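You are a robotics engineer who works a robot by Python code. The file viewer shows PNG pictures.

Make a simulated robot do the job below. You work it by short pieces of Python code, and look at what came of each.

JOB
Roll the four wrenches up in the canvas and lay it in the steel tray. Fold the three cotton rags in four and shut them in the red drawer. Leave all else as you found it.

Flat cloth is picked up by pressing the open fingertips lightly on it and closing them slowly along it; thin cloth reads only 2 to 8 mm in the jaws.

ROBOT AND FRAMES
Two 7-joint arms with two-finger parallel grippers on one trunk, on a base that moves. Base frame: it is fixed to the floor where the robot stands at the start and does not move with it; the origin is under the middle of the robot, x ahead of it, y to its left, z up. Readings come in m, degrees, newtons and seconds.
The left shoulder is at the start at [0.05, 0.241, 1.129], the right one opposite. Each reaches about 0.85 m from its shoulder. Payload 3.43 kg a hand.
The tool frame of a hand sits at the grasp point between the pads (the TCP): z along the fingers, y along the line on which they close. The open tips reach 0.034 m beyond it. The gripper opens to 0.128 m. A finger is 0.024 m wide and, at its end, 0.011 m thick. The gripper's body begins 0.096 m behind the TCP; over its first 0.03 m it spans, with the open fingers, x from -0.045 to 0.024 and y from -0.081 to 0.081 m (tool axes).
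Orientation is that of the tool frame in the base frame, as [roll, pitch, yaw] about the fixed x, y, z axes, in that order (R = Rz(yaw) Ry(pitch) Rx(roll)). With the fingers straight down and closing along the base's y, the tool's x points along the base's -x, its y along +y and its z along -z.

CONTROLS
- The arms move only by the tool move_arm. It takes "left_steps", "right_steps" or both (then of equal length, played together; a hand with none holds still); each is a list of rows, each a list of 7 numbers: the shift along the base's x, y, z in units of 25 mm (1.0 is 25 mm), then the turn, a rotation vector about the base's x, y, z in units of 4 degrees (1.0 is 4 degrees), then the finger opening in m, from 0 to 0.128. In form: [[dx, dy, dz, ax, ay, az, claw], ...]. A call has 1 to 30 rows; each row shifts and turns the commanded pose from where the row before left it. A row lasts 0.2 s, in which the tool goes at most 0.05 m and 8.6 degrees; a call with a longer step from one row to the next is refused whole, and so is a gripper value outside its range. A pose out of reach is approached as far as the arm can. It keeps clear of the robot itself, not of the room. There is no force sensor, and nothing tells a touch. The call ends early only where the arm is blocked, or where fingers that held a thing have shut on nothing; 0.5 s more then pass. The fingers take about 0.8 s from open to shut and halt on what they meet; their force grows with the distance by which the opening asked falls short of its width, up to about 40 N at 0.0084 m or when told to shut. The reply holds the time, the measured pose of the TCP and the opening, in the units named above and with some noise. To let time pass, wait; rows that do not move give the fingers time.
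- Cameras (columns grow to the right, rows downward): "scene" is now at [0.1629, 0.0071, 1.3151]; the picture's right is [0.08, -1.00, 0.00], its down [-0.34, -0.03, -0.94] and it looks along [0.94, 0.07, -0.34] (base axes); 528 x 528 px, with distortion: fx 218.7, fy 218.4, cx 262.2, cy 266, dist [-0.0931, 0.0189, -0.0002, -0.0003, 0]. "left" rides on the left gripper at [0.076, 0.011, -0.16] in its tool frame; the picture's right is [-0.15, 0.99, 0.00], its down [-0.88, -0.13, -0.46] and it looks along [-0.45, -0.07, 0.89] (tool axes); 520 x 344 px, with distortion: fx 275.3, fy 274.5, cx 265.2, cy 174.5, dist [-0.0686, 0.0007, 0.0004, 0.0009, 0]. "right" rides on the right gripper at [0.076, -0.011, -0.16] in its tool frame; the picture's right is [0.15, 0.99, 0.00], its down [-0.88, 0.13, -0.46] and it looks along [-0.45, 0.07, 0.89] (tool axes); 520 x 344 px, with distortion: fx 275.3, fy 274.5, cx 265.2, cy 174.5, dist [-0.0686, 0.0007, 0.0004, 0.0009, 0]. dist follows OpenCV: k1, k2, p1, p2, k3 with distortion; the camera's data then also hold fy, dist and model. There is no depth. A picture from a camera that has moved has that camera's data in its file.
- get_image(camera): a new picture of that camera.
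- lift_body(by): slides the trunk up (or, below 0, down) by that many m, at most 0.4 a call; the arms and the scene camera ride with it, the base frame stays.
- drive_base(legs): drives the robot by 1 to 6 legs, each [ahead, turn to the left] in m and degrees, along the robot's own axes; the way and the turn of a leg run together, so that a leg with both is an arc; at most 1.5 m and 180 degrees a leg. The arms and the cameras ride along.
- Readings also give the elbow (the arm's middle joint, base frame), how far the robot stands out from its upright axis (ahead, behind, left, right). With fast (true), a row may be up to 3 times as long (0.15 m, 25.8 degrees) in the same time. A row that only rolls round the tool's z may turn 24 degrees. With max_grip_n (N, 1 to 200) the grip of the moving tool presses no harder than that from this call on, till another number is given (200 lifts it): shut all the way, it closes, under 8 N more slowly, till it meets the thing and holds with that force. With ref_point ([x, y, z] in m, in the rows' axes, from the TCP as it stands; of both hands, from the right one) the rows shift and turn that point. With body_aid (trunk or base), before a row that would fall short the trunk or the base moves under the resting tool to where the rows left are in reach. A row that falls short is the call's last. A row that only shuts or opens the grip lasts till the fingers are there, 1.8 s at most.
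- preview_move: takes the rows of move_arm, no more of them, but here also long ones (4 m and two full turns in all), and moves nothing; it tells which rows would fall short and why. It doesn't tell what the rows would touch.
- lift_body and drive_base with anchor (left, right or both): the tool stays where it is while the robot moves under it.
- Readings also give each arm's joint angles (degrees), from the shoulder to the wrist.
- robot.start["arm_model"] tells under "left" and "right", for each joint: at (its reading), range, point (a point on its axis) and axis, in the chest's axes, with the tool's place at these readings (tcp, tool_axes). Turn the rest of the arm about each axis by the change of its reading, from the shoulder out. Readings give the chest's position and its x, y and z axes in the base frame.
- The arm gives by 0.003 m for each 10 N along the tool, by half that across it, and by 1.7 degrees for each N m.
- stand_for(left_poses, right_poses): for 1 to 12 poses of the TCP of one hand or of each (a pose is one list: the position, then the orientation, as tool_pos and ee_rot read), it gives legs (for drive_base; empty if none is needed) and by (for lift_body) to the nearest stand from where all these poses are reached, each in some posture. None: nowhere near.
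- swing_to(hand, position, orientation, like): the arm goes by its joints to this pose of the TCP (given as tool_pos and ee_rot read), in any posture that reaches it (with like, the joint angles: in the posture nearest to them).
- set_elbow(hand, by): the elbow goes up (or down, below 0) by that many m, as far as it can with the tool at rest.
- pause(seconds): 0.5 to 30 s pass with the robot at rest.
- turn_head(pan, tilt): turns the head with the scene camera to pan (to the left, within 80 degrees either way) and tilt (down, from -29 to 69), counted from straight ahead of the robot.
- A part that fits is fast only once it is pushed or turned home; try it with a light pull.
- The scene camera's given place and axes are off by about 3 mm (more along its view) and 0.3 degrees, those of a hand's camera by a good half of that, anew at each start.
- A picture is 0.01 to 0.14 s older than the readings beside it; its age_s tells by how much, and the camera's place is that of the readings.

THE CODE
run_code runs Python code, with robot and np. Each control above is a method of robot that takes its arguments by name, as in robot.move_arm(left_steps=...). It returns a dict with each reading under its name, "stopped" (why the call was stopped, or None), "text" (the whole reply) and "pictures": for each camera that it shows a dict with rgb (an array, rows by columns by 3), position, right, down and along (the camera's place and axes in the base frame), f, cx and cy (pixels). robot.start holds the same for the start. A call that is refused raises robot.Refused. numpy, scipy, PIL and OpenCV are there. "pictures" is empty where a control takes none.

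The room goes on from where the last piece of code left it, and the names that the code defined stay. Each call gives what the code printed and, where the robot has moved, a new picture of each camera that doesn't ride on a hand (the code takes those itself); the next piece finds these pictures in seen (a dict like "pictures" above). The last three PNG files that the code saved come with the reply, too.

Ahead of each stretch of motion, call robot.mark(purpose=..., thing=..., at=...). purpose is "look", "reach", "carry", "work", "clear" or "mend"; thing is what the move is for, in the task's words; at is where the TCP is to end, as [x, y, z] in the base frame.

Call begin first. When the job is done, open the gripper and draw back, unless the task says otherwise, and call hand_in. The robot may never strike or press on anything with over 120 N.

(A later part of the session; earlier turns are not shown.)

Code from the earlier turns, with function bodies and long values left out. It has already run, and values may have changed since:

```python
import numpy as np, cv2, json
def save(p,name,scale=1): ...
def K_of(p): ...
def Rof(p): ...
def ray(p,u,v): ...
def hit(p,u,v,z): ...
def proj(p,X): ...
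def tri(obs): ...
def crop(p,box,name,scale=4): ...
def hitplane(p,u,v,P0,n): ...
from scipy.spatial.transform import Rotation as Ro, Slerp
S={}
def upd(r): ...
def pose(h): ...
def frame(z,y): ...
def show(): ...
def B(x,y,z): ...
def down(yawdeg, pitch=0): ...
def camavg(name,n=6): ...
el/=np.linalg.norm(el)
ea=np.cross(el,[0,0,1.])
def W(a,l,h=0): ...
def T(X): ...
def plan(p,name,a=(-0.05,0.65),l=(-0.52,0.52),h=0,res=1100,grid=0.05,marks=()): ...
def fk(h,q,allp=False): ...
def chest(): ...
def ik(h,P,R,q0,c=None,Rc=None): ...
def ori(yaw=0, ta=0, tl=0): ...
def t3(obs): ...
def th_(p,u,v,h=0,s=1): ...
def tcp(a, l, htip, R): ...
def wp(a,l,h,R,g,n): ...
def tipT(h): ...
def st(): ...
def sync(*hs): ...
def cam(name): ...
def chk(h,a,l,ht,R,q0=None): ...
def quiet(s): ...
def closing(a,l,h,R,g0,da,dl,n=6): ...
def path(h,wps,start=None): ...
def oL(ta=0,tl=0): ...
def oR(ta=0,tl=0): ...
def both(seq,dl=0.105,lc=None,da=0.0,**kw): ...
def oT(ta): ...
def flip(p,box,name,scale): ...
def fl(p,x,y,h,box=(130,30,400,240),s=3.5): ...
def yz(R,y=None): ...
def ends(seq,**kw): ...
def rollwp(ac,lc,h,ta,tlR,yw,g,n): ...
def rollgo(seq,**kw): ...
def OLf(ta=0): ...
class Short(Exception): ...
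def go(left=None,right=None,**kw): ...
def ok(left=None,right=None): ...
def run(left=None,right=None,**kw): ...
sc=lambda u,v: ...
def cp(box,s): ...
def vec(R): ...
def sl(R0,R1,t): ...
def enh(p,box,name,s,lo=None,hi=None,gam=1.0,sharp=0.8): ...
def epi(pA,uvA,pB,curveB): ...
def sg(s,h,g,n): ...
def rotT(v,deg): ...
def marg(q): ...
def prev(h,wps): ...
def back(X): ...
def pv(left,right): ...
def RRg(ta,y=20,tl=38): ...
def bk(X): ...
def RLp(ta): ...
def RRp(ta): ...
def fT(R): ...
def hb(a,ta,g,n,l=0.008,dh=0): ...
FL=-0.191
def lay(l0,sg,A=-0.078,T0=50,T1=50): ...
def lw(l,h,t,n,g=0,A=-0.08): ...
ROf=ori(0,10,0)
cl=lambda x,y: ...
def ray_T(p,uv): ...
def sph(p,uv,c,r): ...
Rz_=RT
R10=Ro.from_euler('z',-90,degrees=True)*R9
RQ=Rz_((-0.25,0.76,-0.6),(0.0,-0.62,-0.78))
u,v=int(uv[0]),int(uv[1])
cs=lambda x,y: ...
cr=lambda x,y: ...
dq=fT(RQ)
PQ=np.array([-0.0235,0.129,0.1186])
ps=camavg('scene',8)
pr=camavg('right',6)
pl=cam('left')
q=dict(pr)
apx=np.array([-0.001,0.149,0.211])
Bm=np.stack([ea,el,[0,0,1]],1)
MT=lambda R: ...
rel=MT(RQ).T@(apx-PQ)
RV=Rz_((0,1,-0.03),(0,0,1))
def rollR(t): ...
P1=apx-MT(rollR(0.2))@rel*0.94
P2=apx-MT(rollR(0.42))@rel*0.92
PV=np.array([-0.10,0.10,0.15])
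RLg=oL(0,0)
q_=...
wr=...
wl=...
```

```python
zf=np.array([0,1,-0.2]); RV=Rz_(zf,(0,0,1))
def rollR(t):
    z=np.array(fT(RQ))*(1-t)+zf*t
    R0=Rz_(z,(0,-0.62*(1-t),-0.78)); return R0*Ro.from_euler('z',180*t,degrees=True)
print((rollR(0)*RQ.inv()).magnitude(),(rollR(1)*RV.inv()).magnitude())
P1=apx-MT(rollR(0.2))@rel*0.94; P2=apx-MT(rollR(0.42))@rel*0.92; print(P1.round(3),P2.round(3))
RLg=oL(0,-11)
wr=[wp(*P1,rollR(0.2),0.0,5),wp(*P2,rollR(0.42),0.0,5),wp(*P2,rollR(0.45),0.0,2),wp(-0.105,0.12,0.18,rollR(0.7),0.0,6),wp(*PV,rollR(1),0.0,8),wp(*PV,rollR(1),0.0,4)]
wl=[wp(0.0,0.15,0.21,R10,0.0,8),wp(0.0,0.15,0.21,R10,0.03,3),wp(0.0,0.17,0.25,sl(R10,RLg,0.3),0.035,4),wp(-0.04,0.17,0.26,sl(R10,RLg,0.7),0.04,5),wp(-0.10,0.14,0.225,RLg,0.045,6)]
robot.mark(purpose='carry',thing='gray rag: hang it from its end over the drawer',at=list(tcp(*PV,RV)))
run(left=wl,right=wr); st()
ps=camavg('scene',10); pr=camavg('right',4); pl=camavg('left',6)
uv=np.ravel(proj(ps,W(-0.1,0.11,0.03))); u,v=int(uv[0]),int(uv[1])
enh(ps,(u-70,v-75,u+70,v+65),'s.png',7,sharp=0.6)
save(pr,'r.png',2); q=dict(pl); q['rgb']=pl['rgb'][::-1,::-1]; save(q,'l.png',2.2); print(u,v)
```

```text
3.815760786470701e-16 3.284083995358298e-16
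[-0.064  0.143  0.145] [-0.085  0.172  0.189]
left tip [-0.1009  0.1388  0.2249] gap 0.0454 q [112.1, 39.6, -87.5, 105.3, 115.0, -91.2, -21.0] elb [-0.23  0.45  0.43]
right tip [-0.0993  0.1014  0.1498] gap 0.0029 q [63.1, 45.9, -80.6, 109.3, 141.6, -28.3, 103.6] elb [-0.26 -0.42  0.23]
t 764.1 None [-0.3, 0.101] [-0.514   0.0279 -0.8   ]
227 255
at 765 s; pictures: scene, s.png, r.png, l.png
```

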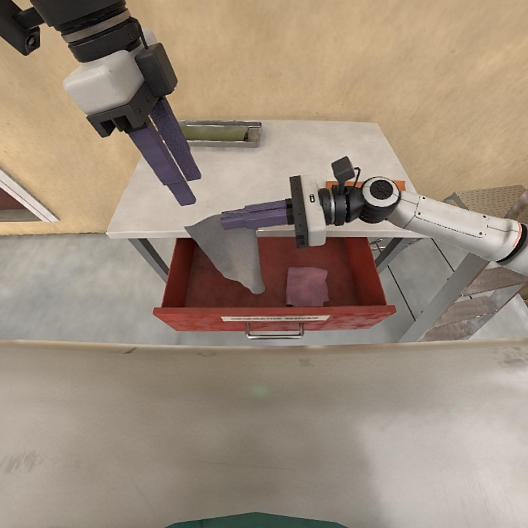

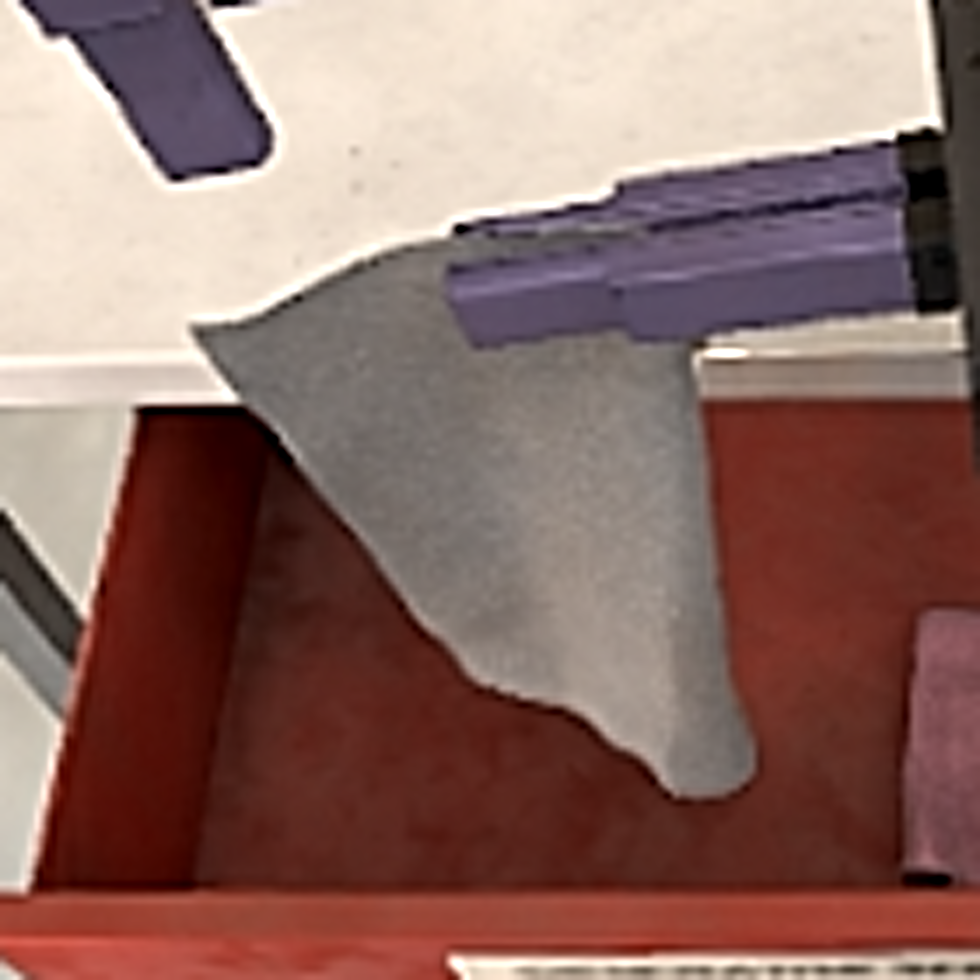

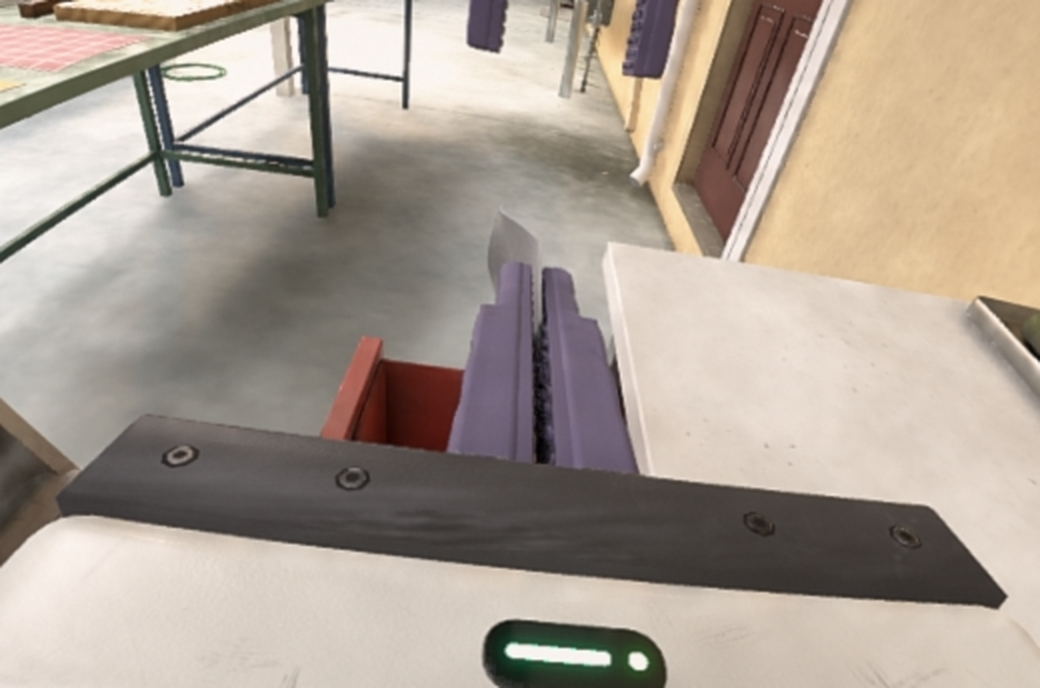

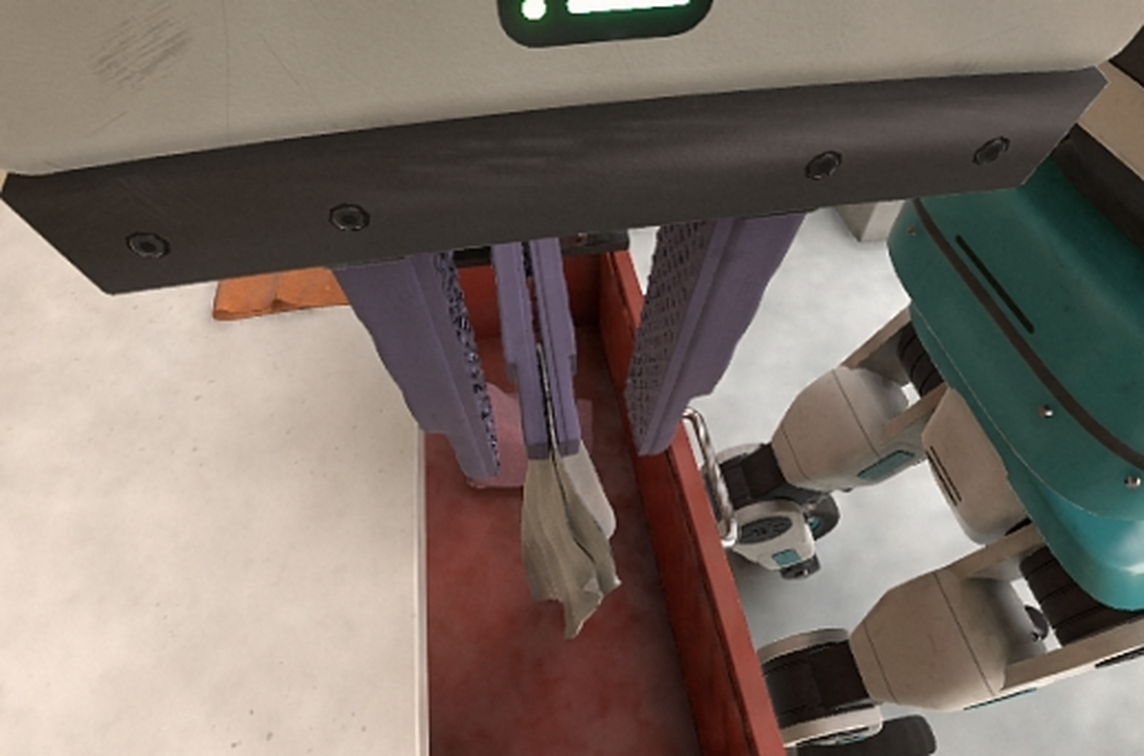

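```python
pl=camavg('left',14); ps=camavg('scene',16); q=dict(pl); q['rgb']=pl['rgb'][::-1,::-1]
enh(q,(220,150,300,300),'l.png',7,lo=30,hi=170,sharp=0.8)
enh(ps,(175,200,280,305),'s.png',10,lo=30,hi=170,sharp=0.8)
```

```text
at 765 s; pictures: l.png, s.png
```

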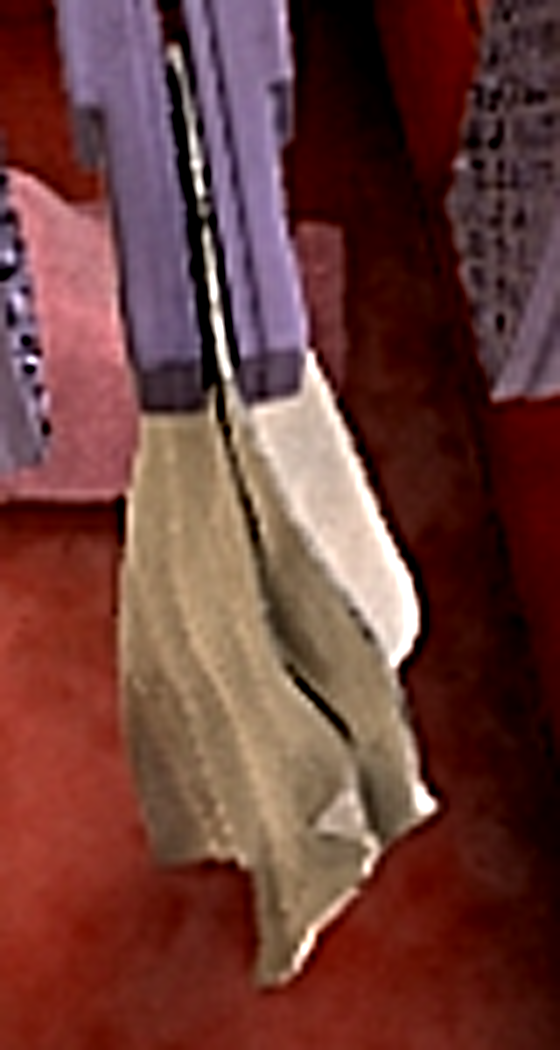

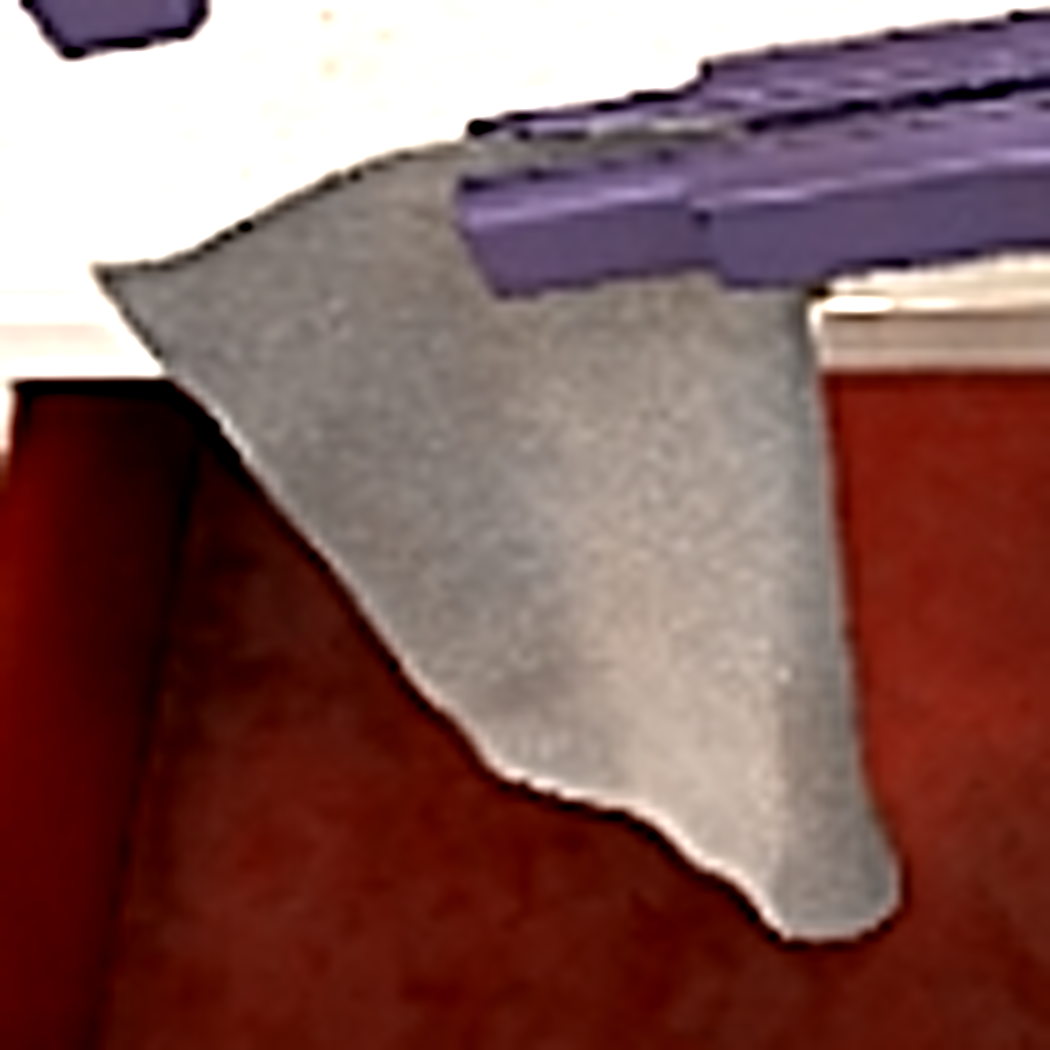

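```python
cs=lambda x,y:(175+x/10-0.45,200+y/10-0.45); cl=lambda x,y:(519-(220+x/7-0.43),343-(150+y/7-0.43))
print('corner',t3([(ps,*cs(100,268)),(pl,*cl(435,805))]))
curL=[cl(*p) for p in [(225,380),(260,470),(320,570),(390,680),(410,770),(435,805)]]
for p in [(460,143),(380,160),(300,198),(190,257)]: print(p,epi(ps,cs(*p),pl,curL))
print('nose bottom',t3([(ps,*cs(830,935)),(pl,*cl(410,640))]))
RLg=yz(oL(0,-12),-8) if False else Ro.from_euler('z',8,degrees=True)*oL(0,-12)
print(vec(RLg))
```

```text
corner (array([-0.1198,  0.1704,  0.1584]), array([0.0013, 0.0013]))
(460, 143) (array([-0.1004,  0.1071,  0.1663]), 0.0032718861035352415)
(380, 160) (array([-0.1034,  0.1186,  0.1687]), 8.714214271996517e-05)
(300, 198) (array([-0.1085,  0.1333,  0.1644]), 0.0001613942260791031)
(190, 257) (array([-0.1173,  0.1529,  0.1593]), 0.00013608645669026446)
nose bottom (array([-0.149 ,  0.0463, -0.0833]), array([0.0048, 0.0048]))
[array([-0.14,  0.97, -0.21]), array([0.99, 0.14, 0.  ]), array([ 0.03, -0.21, -0.98])]
at 765 s; pictures: none, as the robot has not moved
```

```python
PL=np.array([-0.103,0.1175,0.136]); dl=fT(RLg)
robot.mark(purpose='reach',thing='gray rag: middle of its end',at=list(tcp(*PL,RLg)))
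run(left=[wp(*(PL-0.05*dl),RLg,0.04,3),wp(*PL,RLg,0.04,4),wp(*PL,RLg,0.0,5),wp(*PL,RLg,0.0,2)]); st()
assert S['left_finger_gap']>0.0015
RW=ori(0,0,0)
robot.mark(purpose='carry',thing='gray rag to the drawer',at=list(tcp(-0.097,0.11,0.075,RW)))
RV2=sl(RV,ROf,0.55)
wr=[wp(*PV,RV,0.025,3),wp(*(PV-0.075*fT(RV)),RV,0.03,4),wp(-0.03,-0.13,0.17,RV2,0.04,11)]
wl=[wp(*PL,RLg,0.0,6),wp(-0.10,0.115,0.11,sl(RLg,RW,0.55),0.0,7),wp(-0.097,0.11,0.078,RW,0.0,7),wp(-0.097,0.11,0.078,RW,0.0,3)]
print(np.degrees((RV2*RV.inv()).magnitude()))
run(left=wl,right=wr); st()
ps=camavg('scene',10); pr=camavg('right',4); pl=camavg('left',6)
enh(ps,(170,200,300,320),'s.png',8,lo=30,hi=190,sharp=0.7)
save(pr,'r.png',2); q=dict(pl); q['rgb']=pl['rgb'][::-1,::-1]; save(q,'l.png',2.2)
```

```text
left tip [-0.1029  0.1166  0.1365] gap 0.0025 q [104.9, 39.6, -93.7, 112.9, 104.6, -79.0, -9.0] elb [-0.22  0.45  0.39]
right tip [-0.1008  0.1016  0.1497] gap 0.003 q [63.4, 45.8, -80.5, 109.1, 141.9, -29.1, 103.9] elb [-0.26 -0.42  0.23]
t 769.2 None [-0.3, 0.101] [-0.514   0.0279 -0.8   ]
65.58563768655408
left tip [-0.0973  0.1084  0.0786] gap 0.0025 q [105.7, 26.4, -104.6, 105.9, 101.9, -79.1, 76.7] elb [-0.18  0.39  0.4 ]
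right tip [-0.0285 -0.1284  0.1695] gap 0.04 q [87.5, 45.7, -74.4, 80.3, 119.3, -93.0, 73.9] elb [-0.23 -0.42  0.32]
t 775.1 None [-0.3, 0.101] [-0.514   0.0279 -0.8   ]
at 775 s; pictures: scene, s.png, r.png, l.png
```

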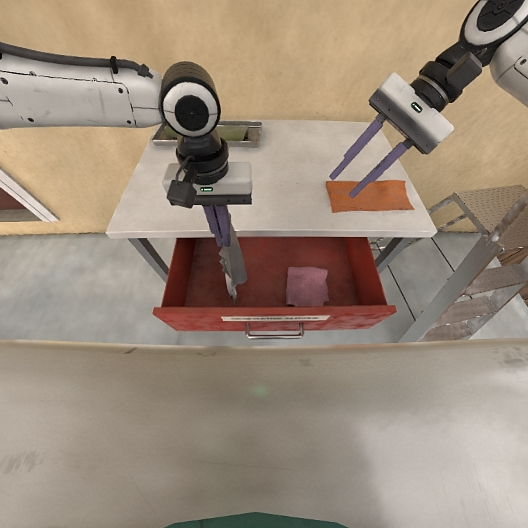

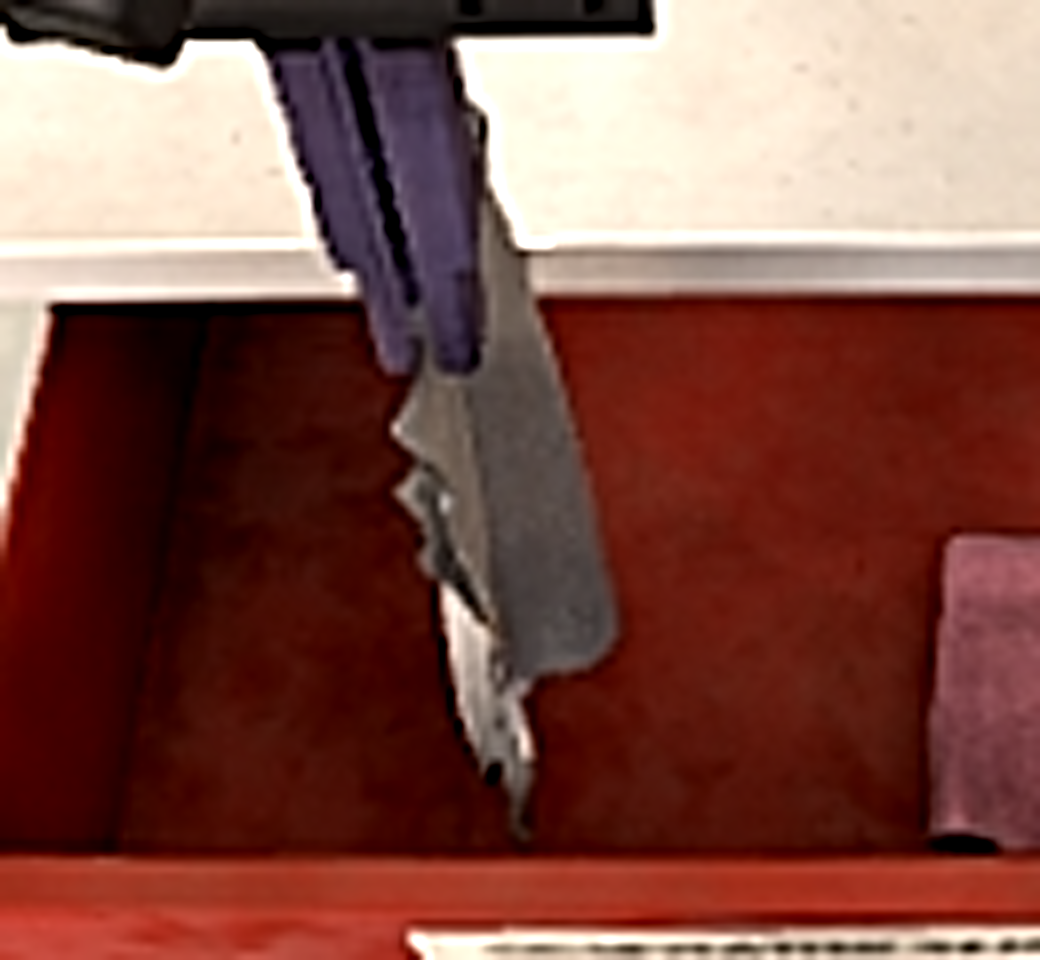

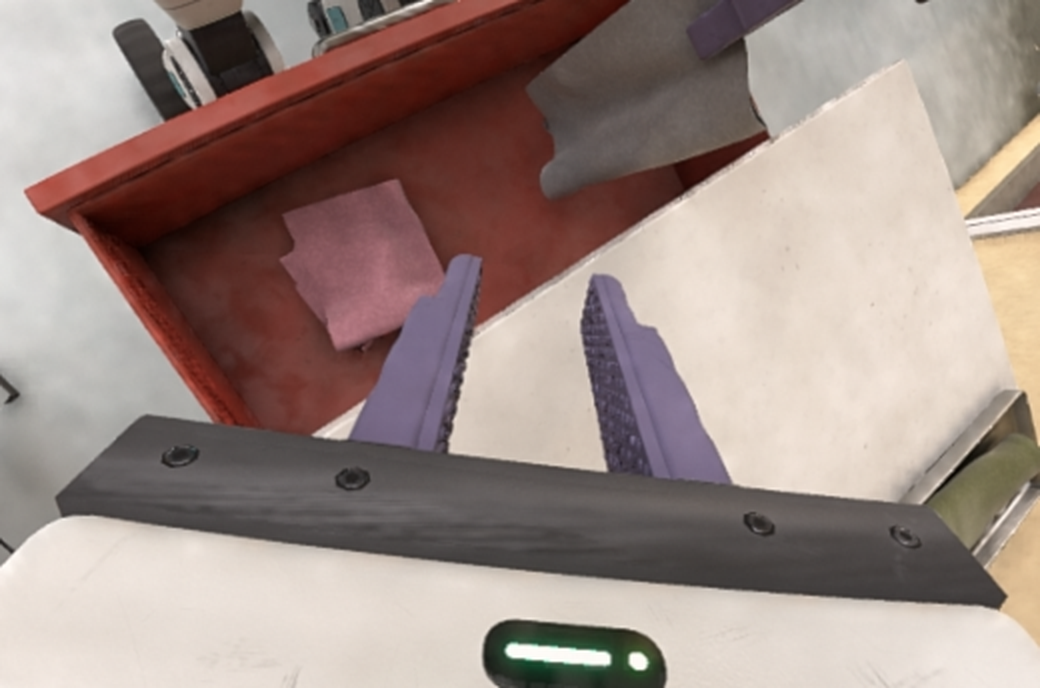

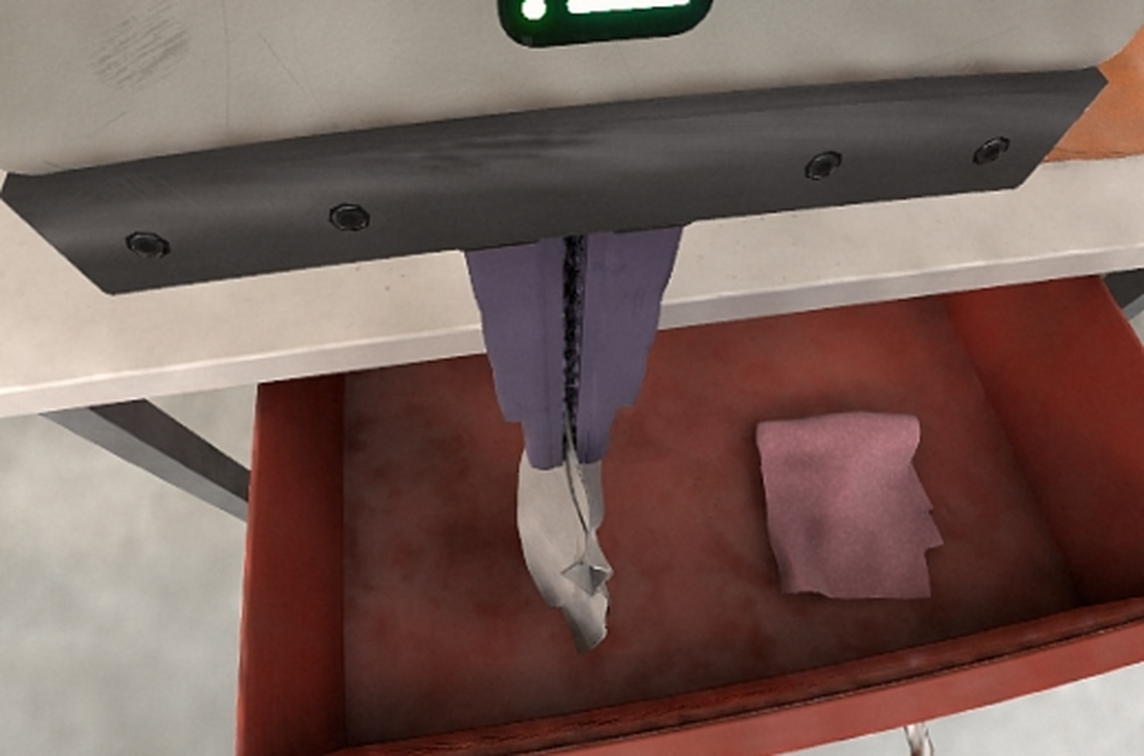

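```python
cs=lambda x,y:(170+x/8-0.44,200+y/8-0.44); cr=lambda x,y:(x/2-0.25,y/2-0.25)
print('free',t3([(ps,*cs(520,835)),(pr,*cr(527,90))]))
print('nose',t3([(ps,*cs(600,660)),(pr,*cr(548,196))]))
print('nose top',t3([(ps,*cs(480,112)),(pr,*cr(768,135))]))
pr=camavg('right',10); enh(pr,(240,0,400,115),'r.png',7,lo=30,hi=150,sharp=0.7)
for l_,h_,t_ in((0.11,0.05,0),(0.24,-0.09,-10),(0.19,-0.12,25),(0.13,-0.175,42)):
    chk('left',-0.095,l_,h_,ori(0,0,t_))
```

```text
free (array([-0.1577,  0.1076, -0.1408]), array([0.003, 0.003]))
nose (array([-0.0608,  0.09  , -0.1861]), array([0.0036, 0.0036]))
nose top (array([-0.0237,  0.1051,  0.0921]), array([0.0027, 0.0027]))
left (-0.095, 0.11, 0.05) 0.0 0.0 [ 103.   26. -107.  106.   98.  -76.   77.] [-0.18  0.39  0.39]
left (-0.095, 0.24, -0.09) 0.0 0.0 [  88.   52. -116.  107.   86.  -56.   55.] [-0.25  0.5   0.31]
left (-0.095, 0.19, -0.12) 0.0 0.0 [  82.   13. -119.   89.   78.  -84.   82.] [-0.16  0.33  0.28]
left (-0.095, 0.13, -0.175) 0.0 0.0 [  68.  -17. -129.   48.   82.  -93.   74.] [-0.19  0.17  0.21]
at 775 s; pictures: r.png
```

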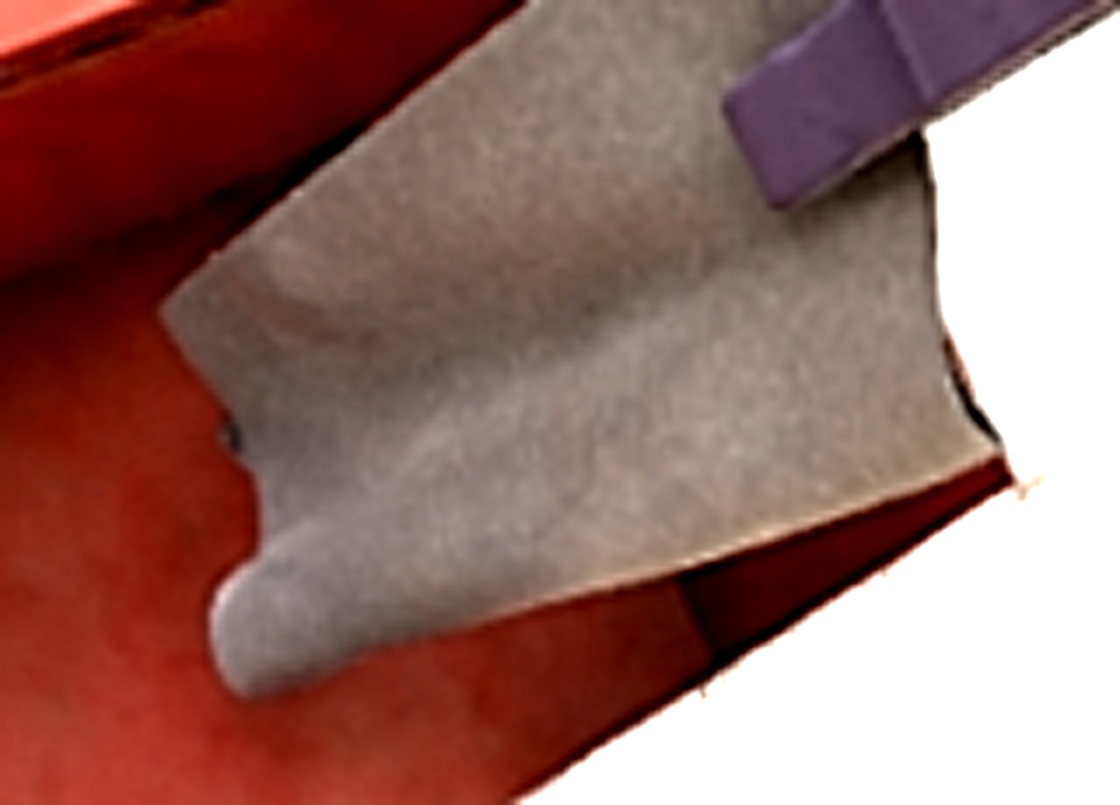

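```python
def dw(l,H,t,n,g=0.0,A=-0.083,ta=0): return wp(A,l,FL+H,ori(0,ta,t),g,n)   # t>0: wrist to the right
robot.mark(purpose='work',thing='gray rag: second fold, on the drawer floor',at=list(tcp(-0.083,0.128,FL+0.014,ori(0,0,42))))
w=[dw(0.095,0.258,-4,2,A=-0.088,ta=4),dw(0.125,0.228,-10,4,A=-0.085,ta=5),dw(0.15,0.208,-10,3,A=-0.084,ta=5),dw(0.215,0.142,-4,7,A=-0.084,ta=4),dw(0.236,0.116,6,3,ta=2)]
run(left=w); st()
ps=camavg('scene',10); pr=camavg('right',6); pl=camavg('left',6)
plan(ps,'s.png',a=(-0.20,0.04),l=(-0.06,0.30),h=FL+0.003,res=1000,grid=0.02)
enh(pr,(240,0,440,140),'r.png',5.5,lo=20,hi=170,sharp=0.6); q=dict(pl); q['rgb']=pl['rgb'][::-1,::-1]; save(q,'l.png',2.2)
```

```text
left tip [-0.0832  0.2348 -0.0748] gap 0.0025 q [92.6, 37.8, -118.8, 106.0, 80.3, -68.7, 70.9] elb [-0.2   0.45  0.33]
right tip [-0.0285 -0.1285  0.1696] gap 0.04 q [87.6, 45.6, -74.4, 80.3, 119.3, -93.1, 73.9] elb [-0.23 -0.42  0.32]
t 779.6 None [-0.3, 0.101] [-0.514   0.0279 -0.8   ]
at 780 s; pictures: scene, s.png, r.png, l.png
```

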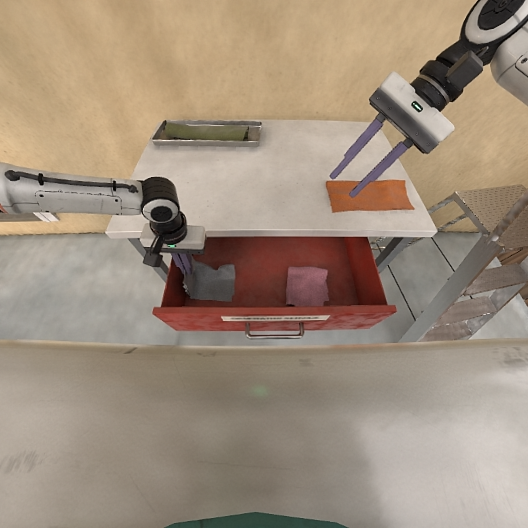

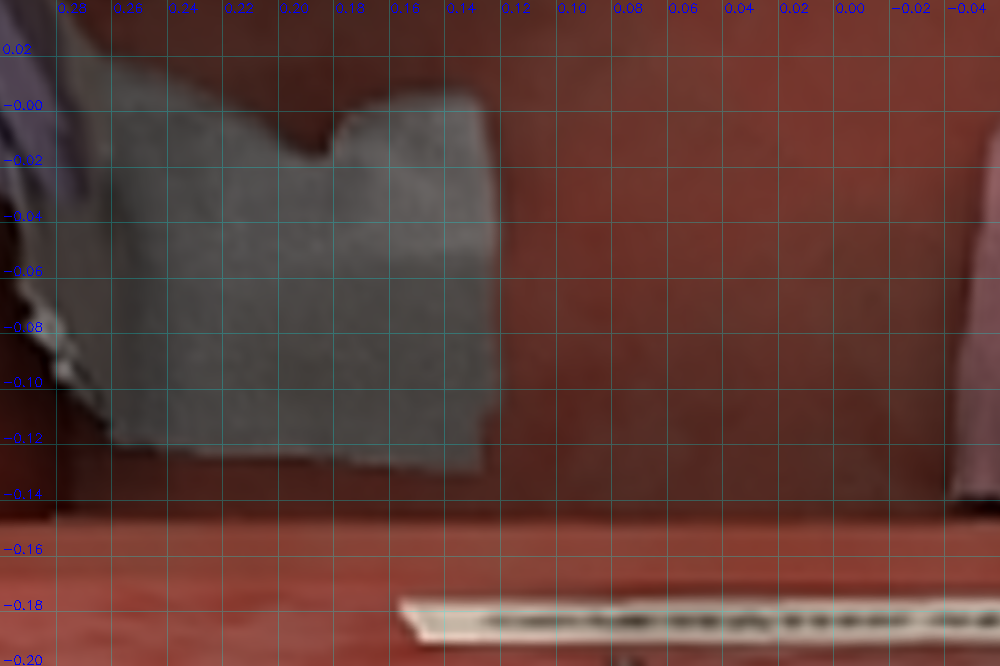

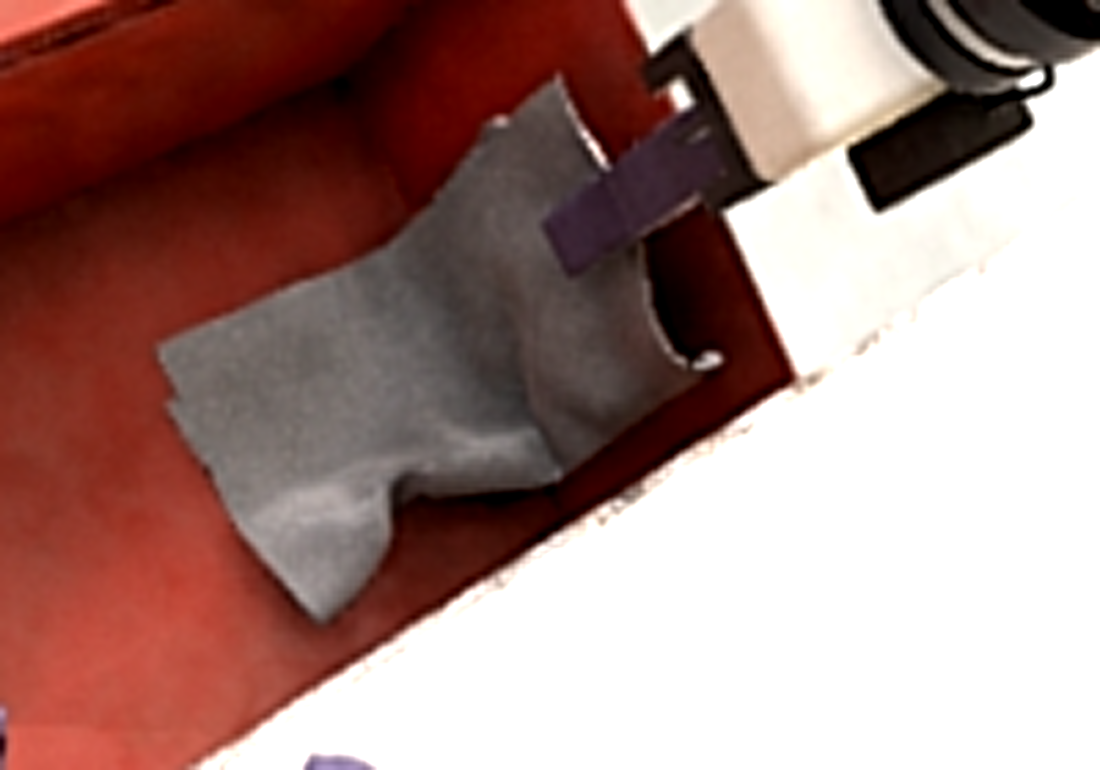

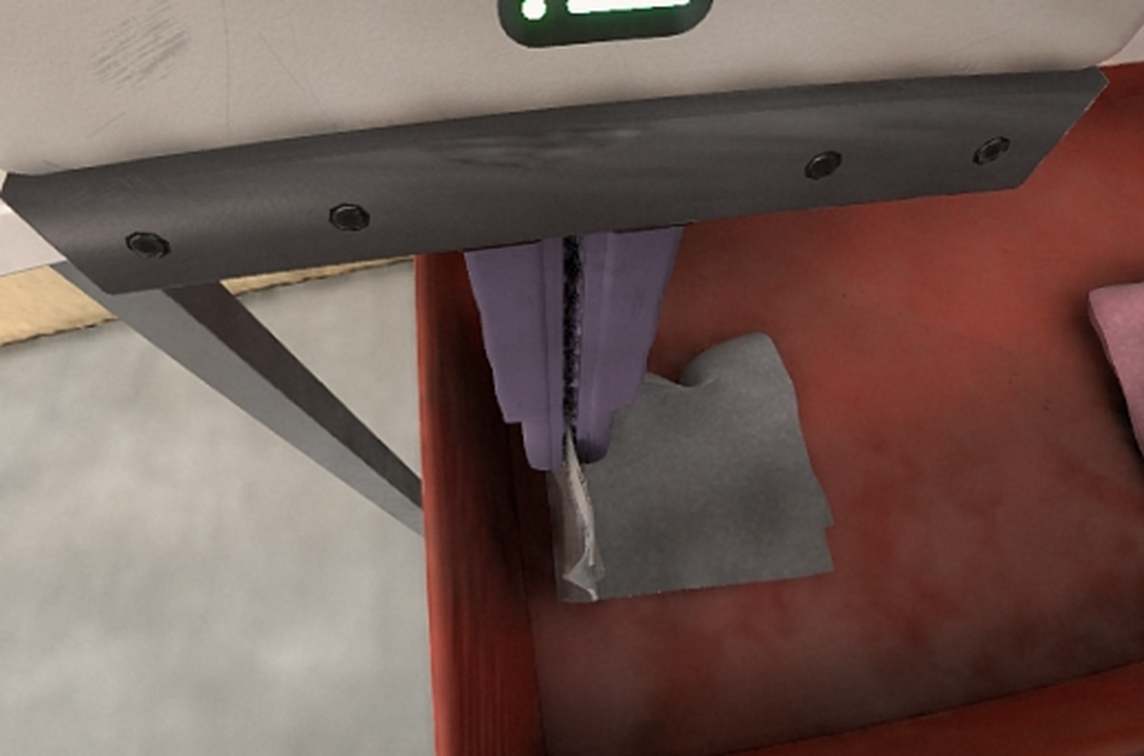

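```python
w=[dw(0.212,0.103,20,3,A=-0.081),dw(0.175,0.074,34,4,A=-0.08),dw(0.153,0.044,41,3,A=-0.08),dw(0.148,0.022,41,3,A=-0.08)]
run(left=w); st()
ps=camavg('scene',10); pr=camavg('right',6); pl=camavg('left',8)
plan(ps,'s.png',a=(-0.20,0.04),l=(-0.0,0.30),h=FL+0.008,res=1000,grid=0.02)
enh(pr,(240,0,440,140),'r.png',5.5,lo=20,hi=170,sharp=0.6); q=dict(pl); q['rgb']=pl['rgb'][::-1,::-1]; save(q,'l.png',2.2)
```

```text
left tip [-0.0808  0.1466 -0.1684] gap 0.0025 q [67.7, -11.4, -122.0, 50.9, 75.4, -94.4, 73.1] elb [-0.19  0.19  0.21]
right tip [-0.0286 -0.1282  0.1698] gap 0.04 q [87.5, 45.7, -74.4, 80.4, 119.2, -92.9, 73.9] elb [-0.23 -0.42  0.32]
t 783.0 None [-0.3, 0.101] [-0.514   0.0279 -0.8   ]
at 783 s; pictures: scene, s.png, r.png, l.png
```

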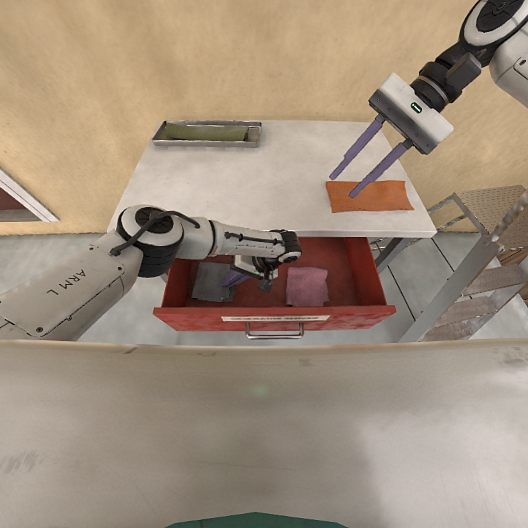

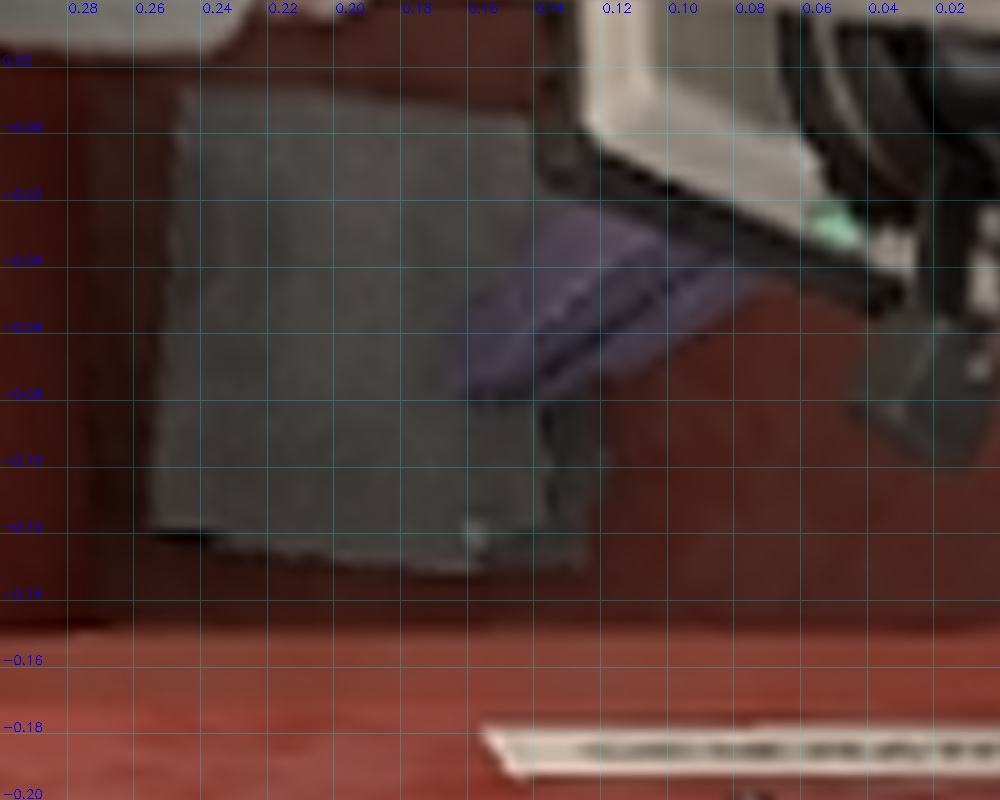

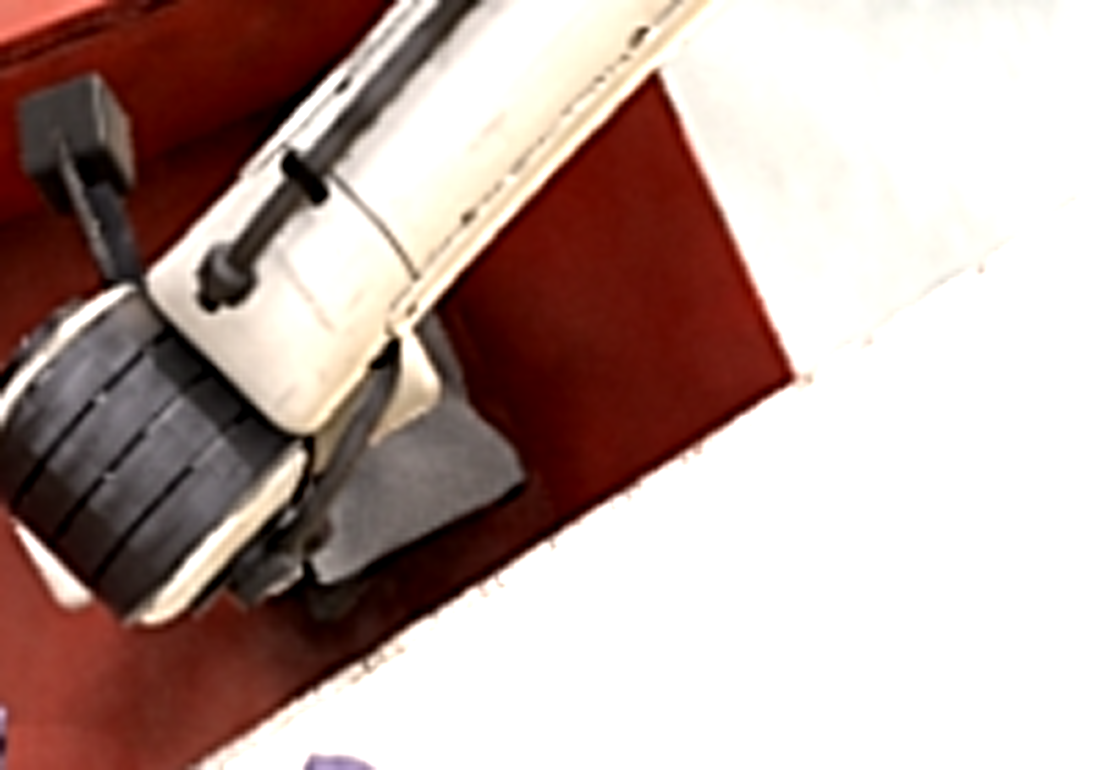

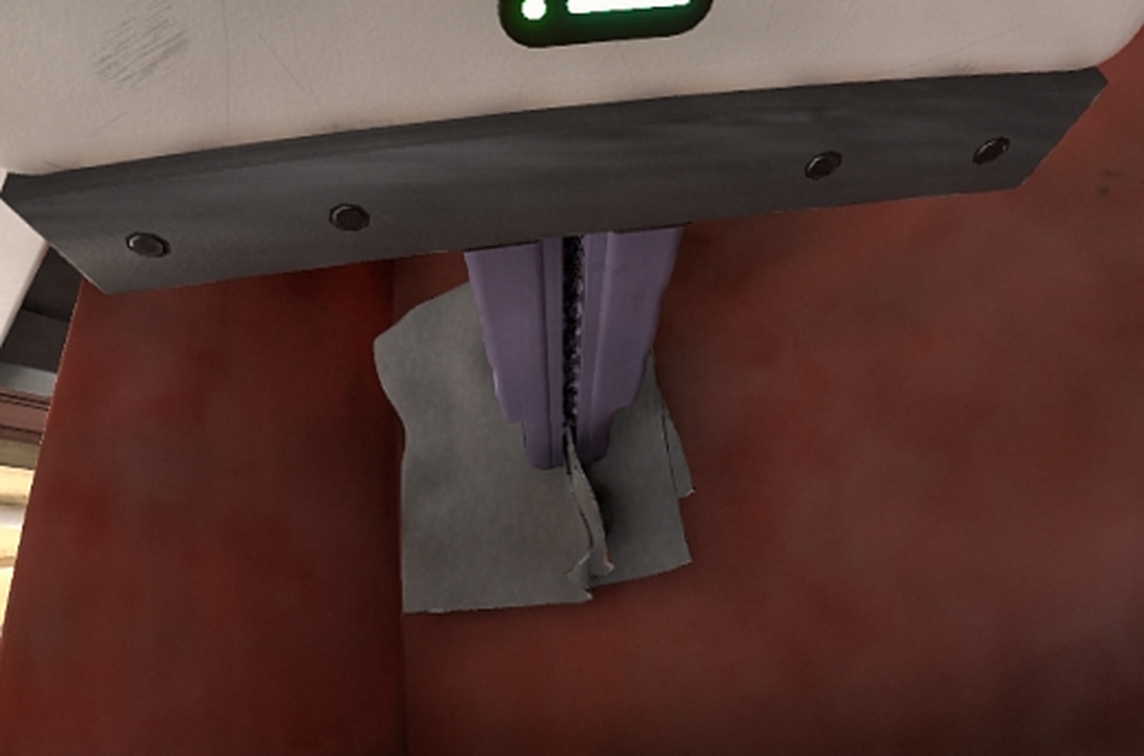

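```python
robot.mark(purpose='clear',thing='gray rag',at=list(tcp(-0.08,0.11,FL+0.12,ori(0,0,15))))
w=[dw(0.146,0.022,41,1,A=-0.08),dw(0.151,0.028,41,3,g=0.02,A=-0.08),dw(0.151,0.028,41,1,g=0.02,A=-0.08),dw(0.108,0.031,39,5,g=0.02,A=-0.08),dw(0.095,0.07,28,3,g=0.02,A=-0.08),dw(0.11,0.13,12,4,g=0.02,A=-0.08)]
run(left=w); st()
ps=camavg('scene',10); pr=camavg('right',10); pl=camavg('left',8)
plan(pl,'s.png',a=(-0.19,0.04),l=(0.04,0.30),h=FL+0.008,res=900,grid=0.02)
enh(pr,(240,0,400,130),'r.png',6.5,lo=20,hi=150,sharp=0.6); q=dict(pl); q['rgb']=pl['rgb'][::-1,::-1]; save(q,'l.png',2.2)
```

```text
left tip [-0.0806  0.1092 -0.0592] gap 0.0196 q [81.1, 15.2, -101.4, 91.2, 78.4, -88.4, 78.6] elb [-0.16  0.33  0.28]
right tip [-0.0285 -0.1284  0.1696] gap 0.04 q [87.5, 45.7, -74.4, 80.3, 119.3, -93.0, 73.9] elb [-0.23 -0.42  0.32]
t 786.9 None [-0.3, 0.101] [-0.514   0.0279 -0.8   ]
at 787 s; pictures: scene, s.png, r.png, l.png
```

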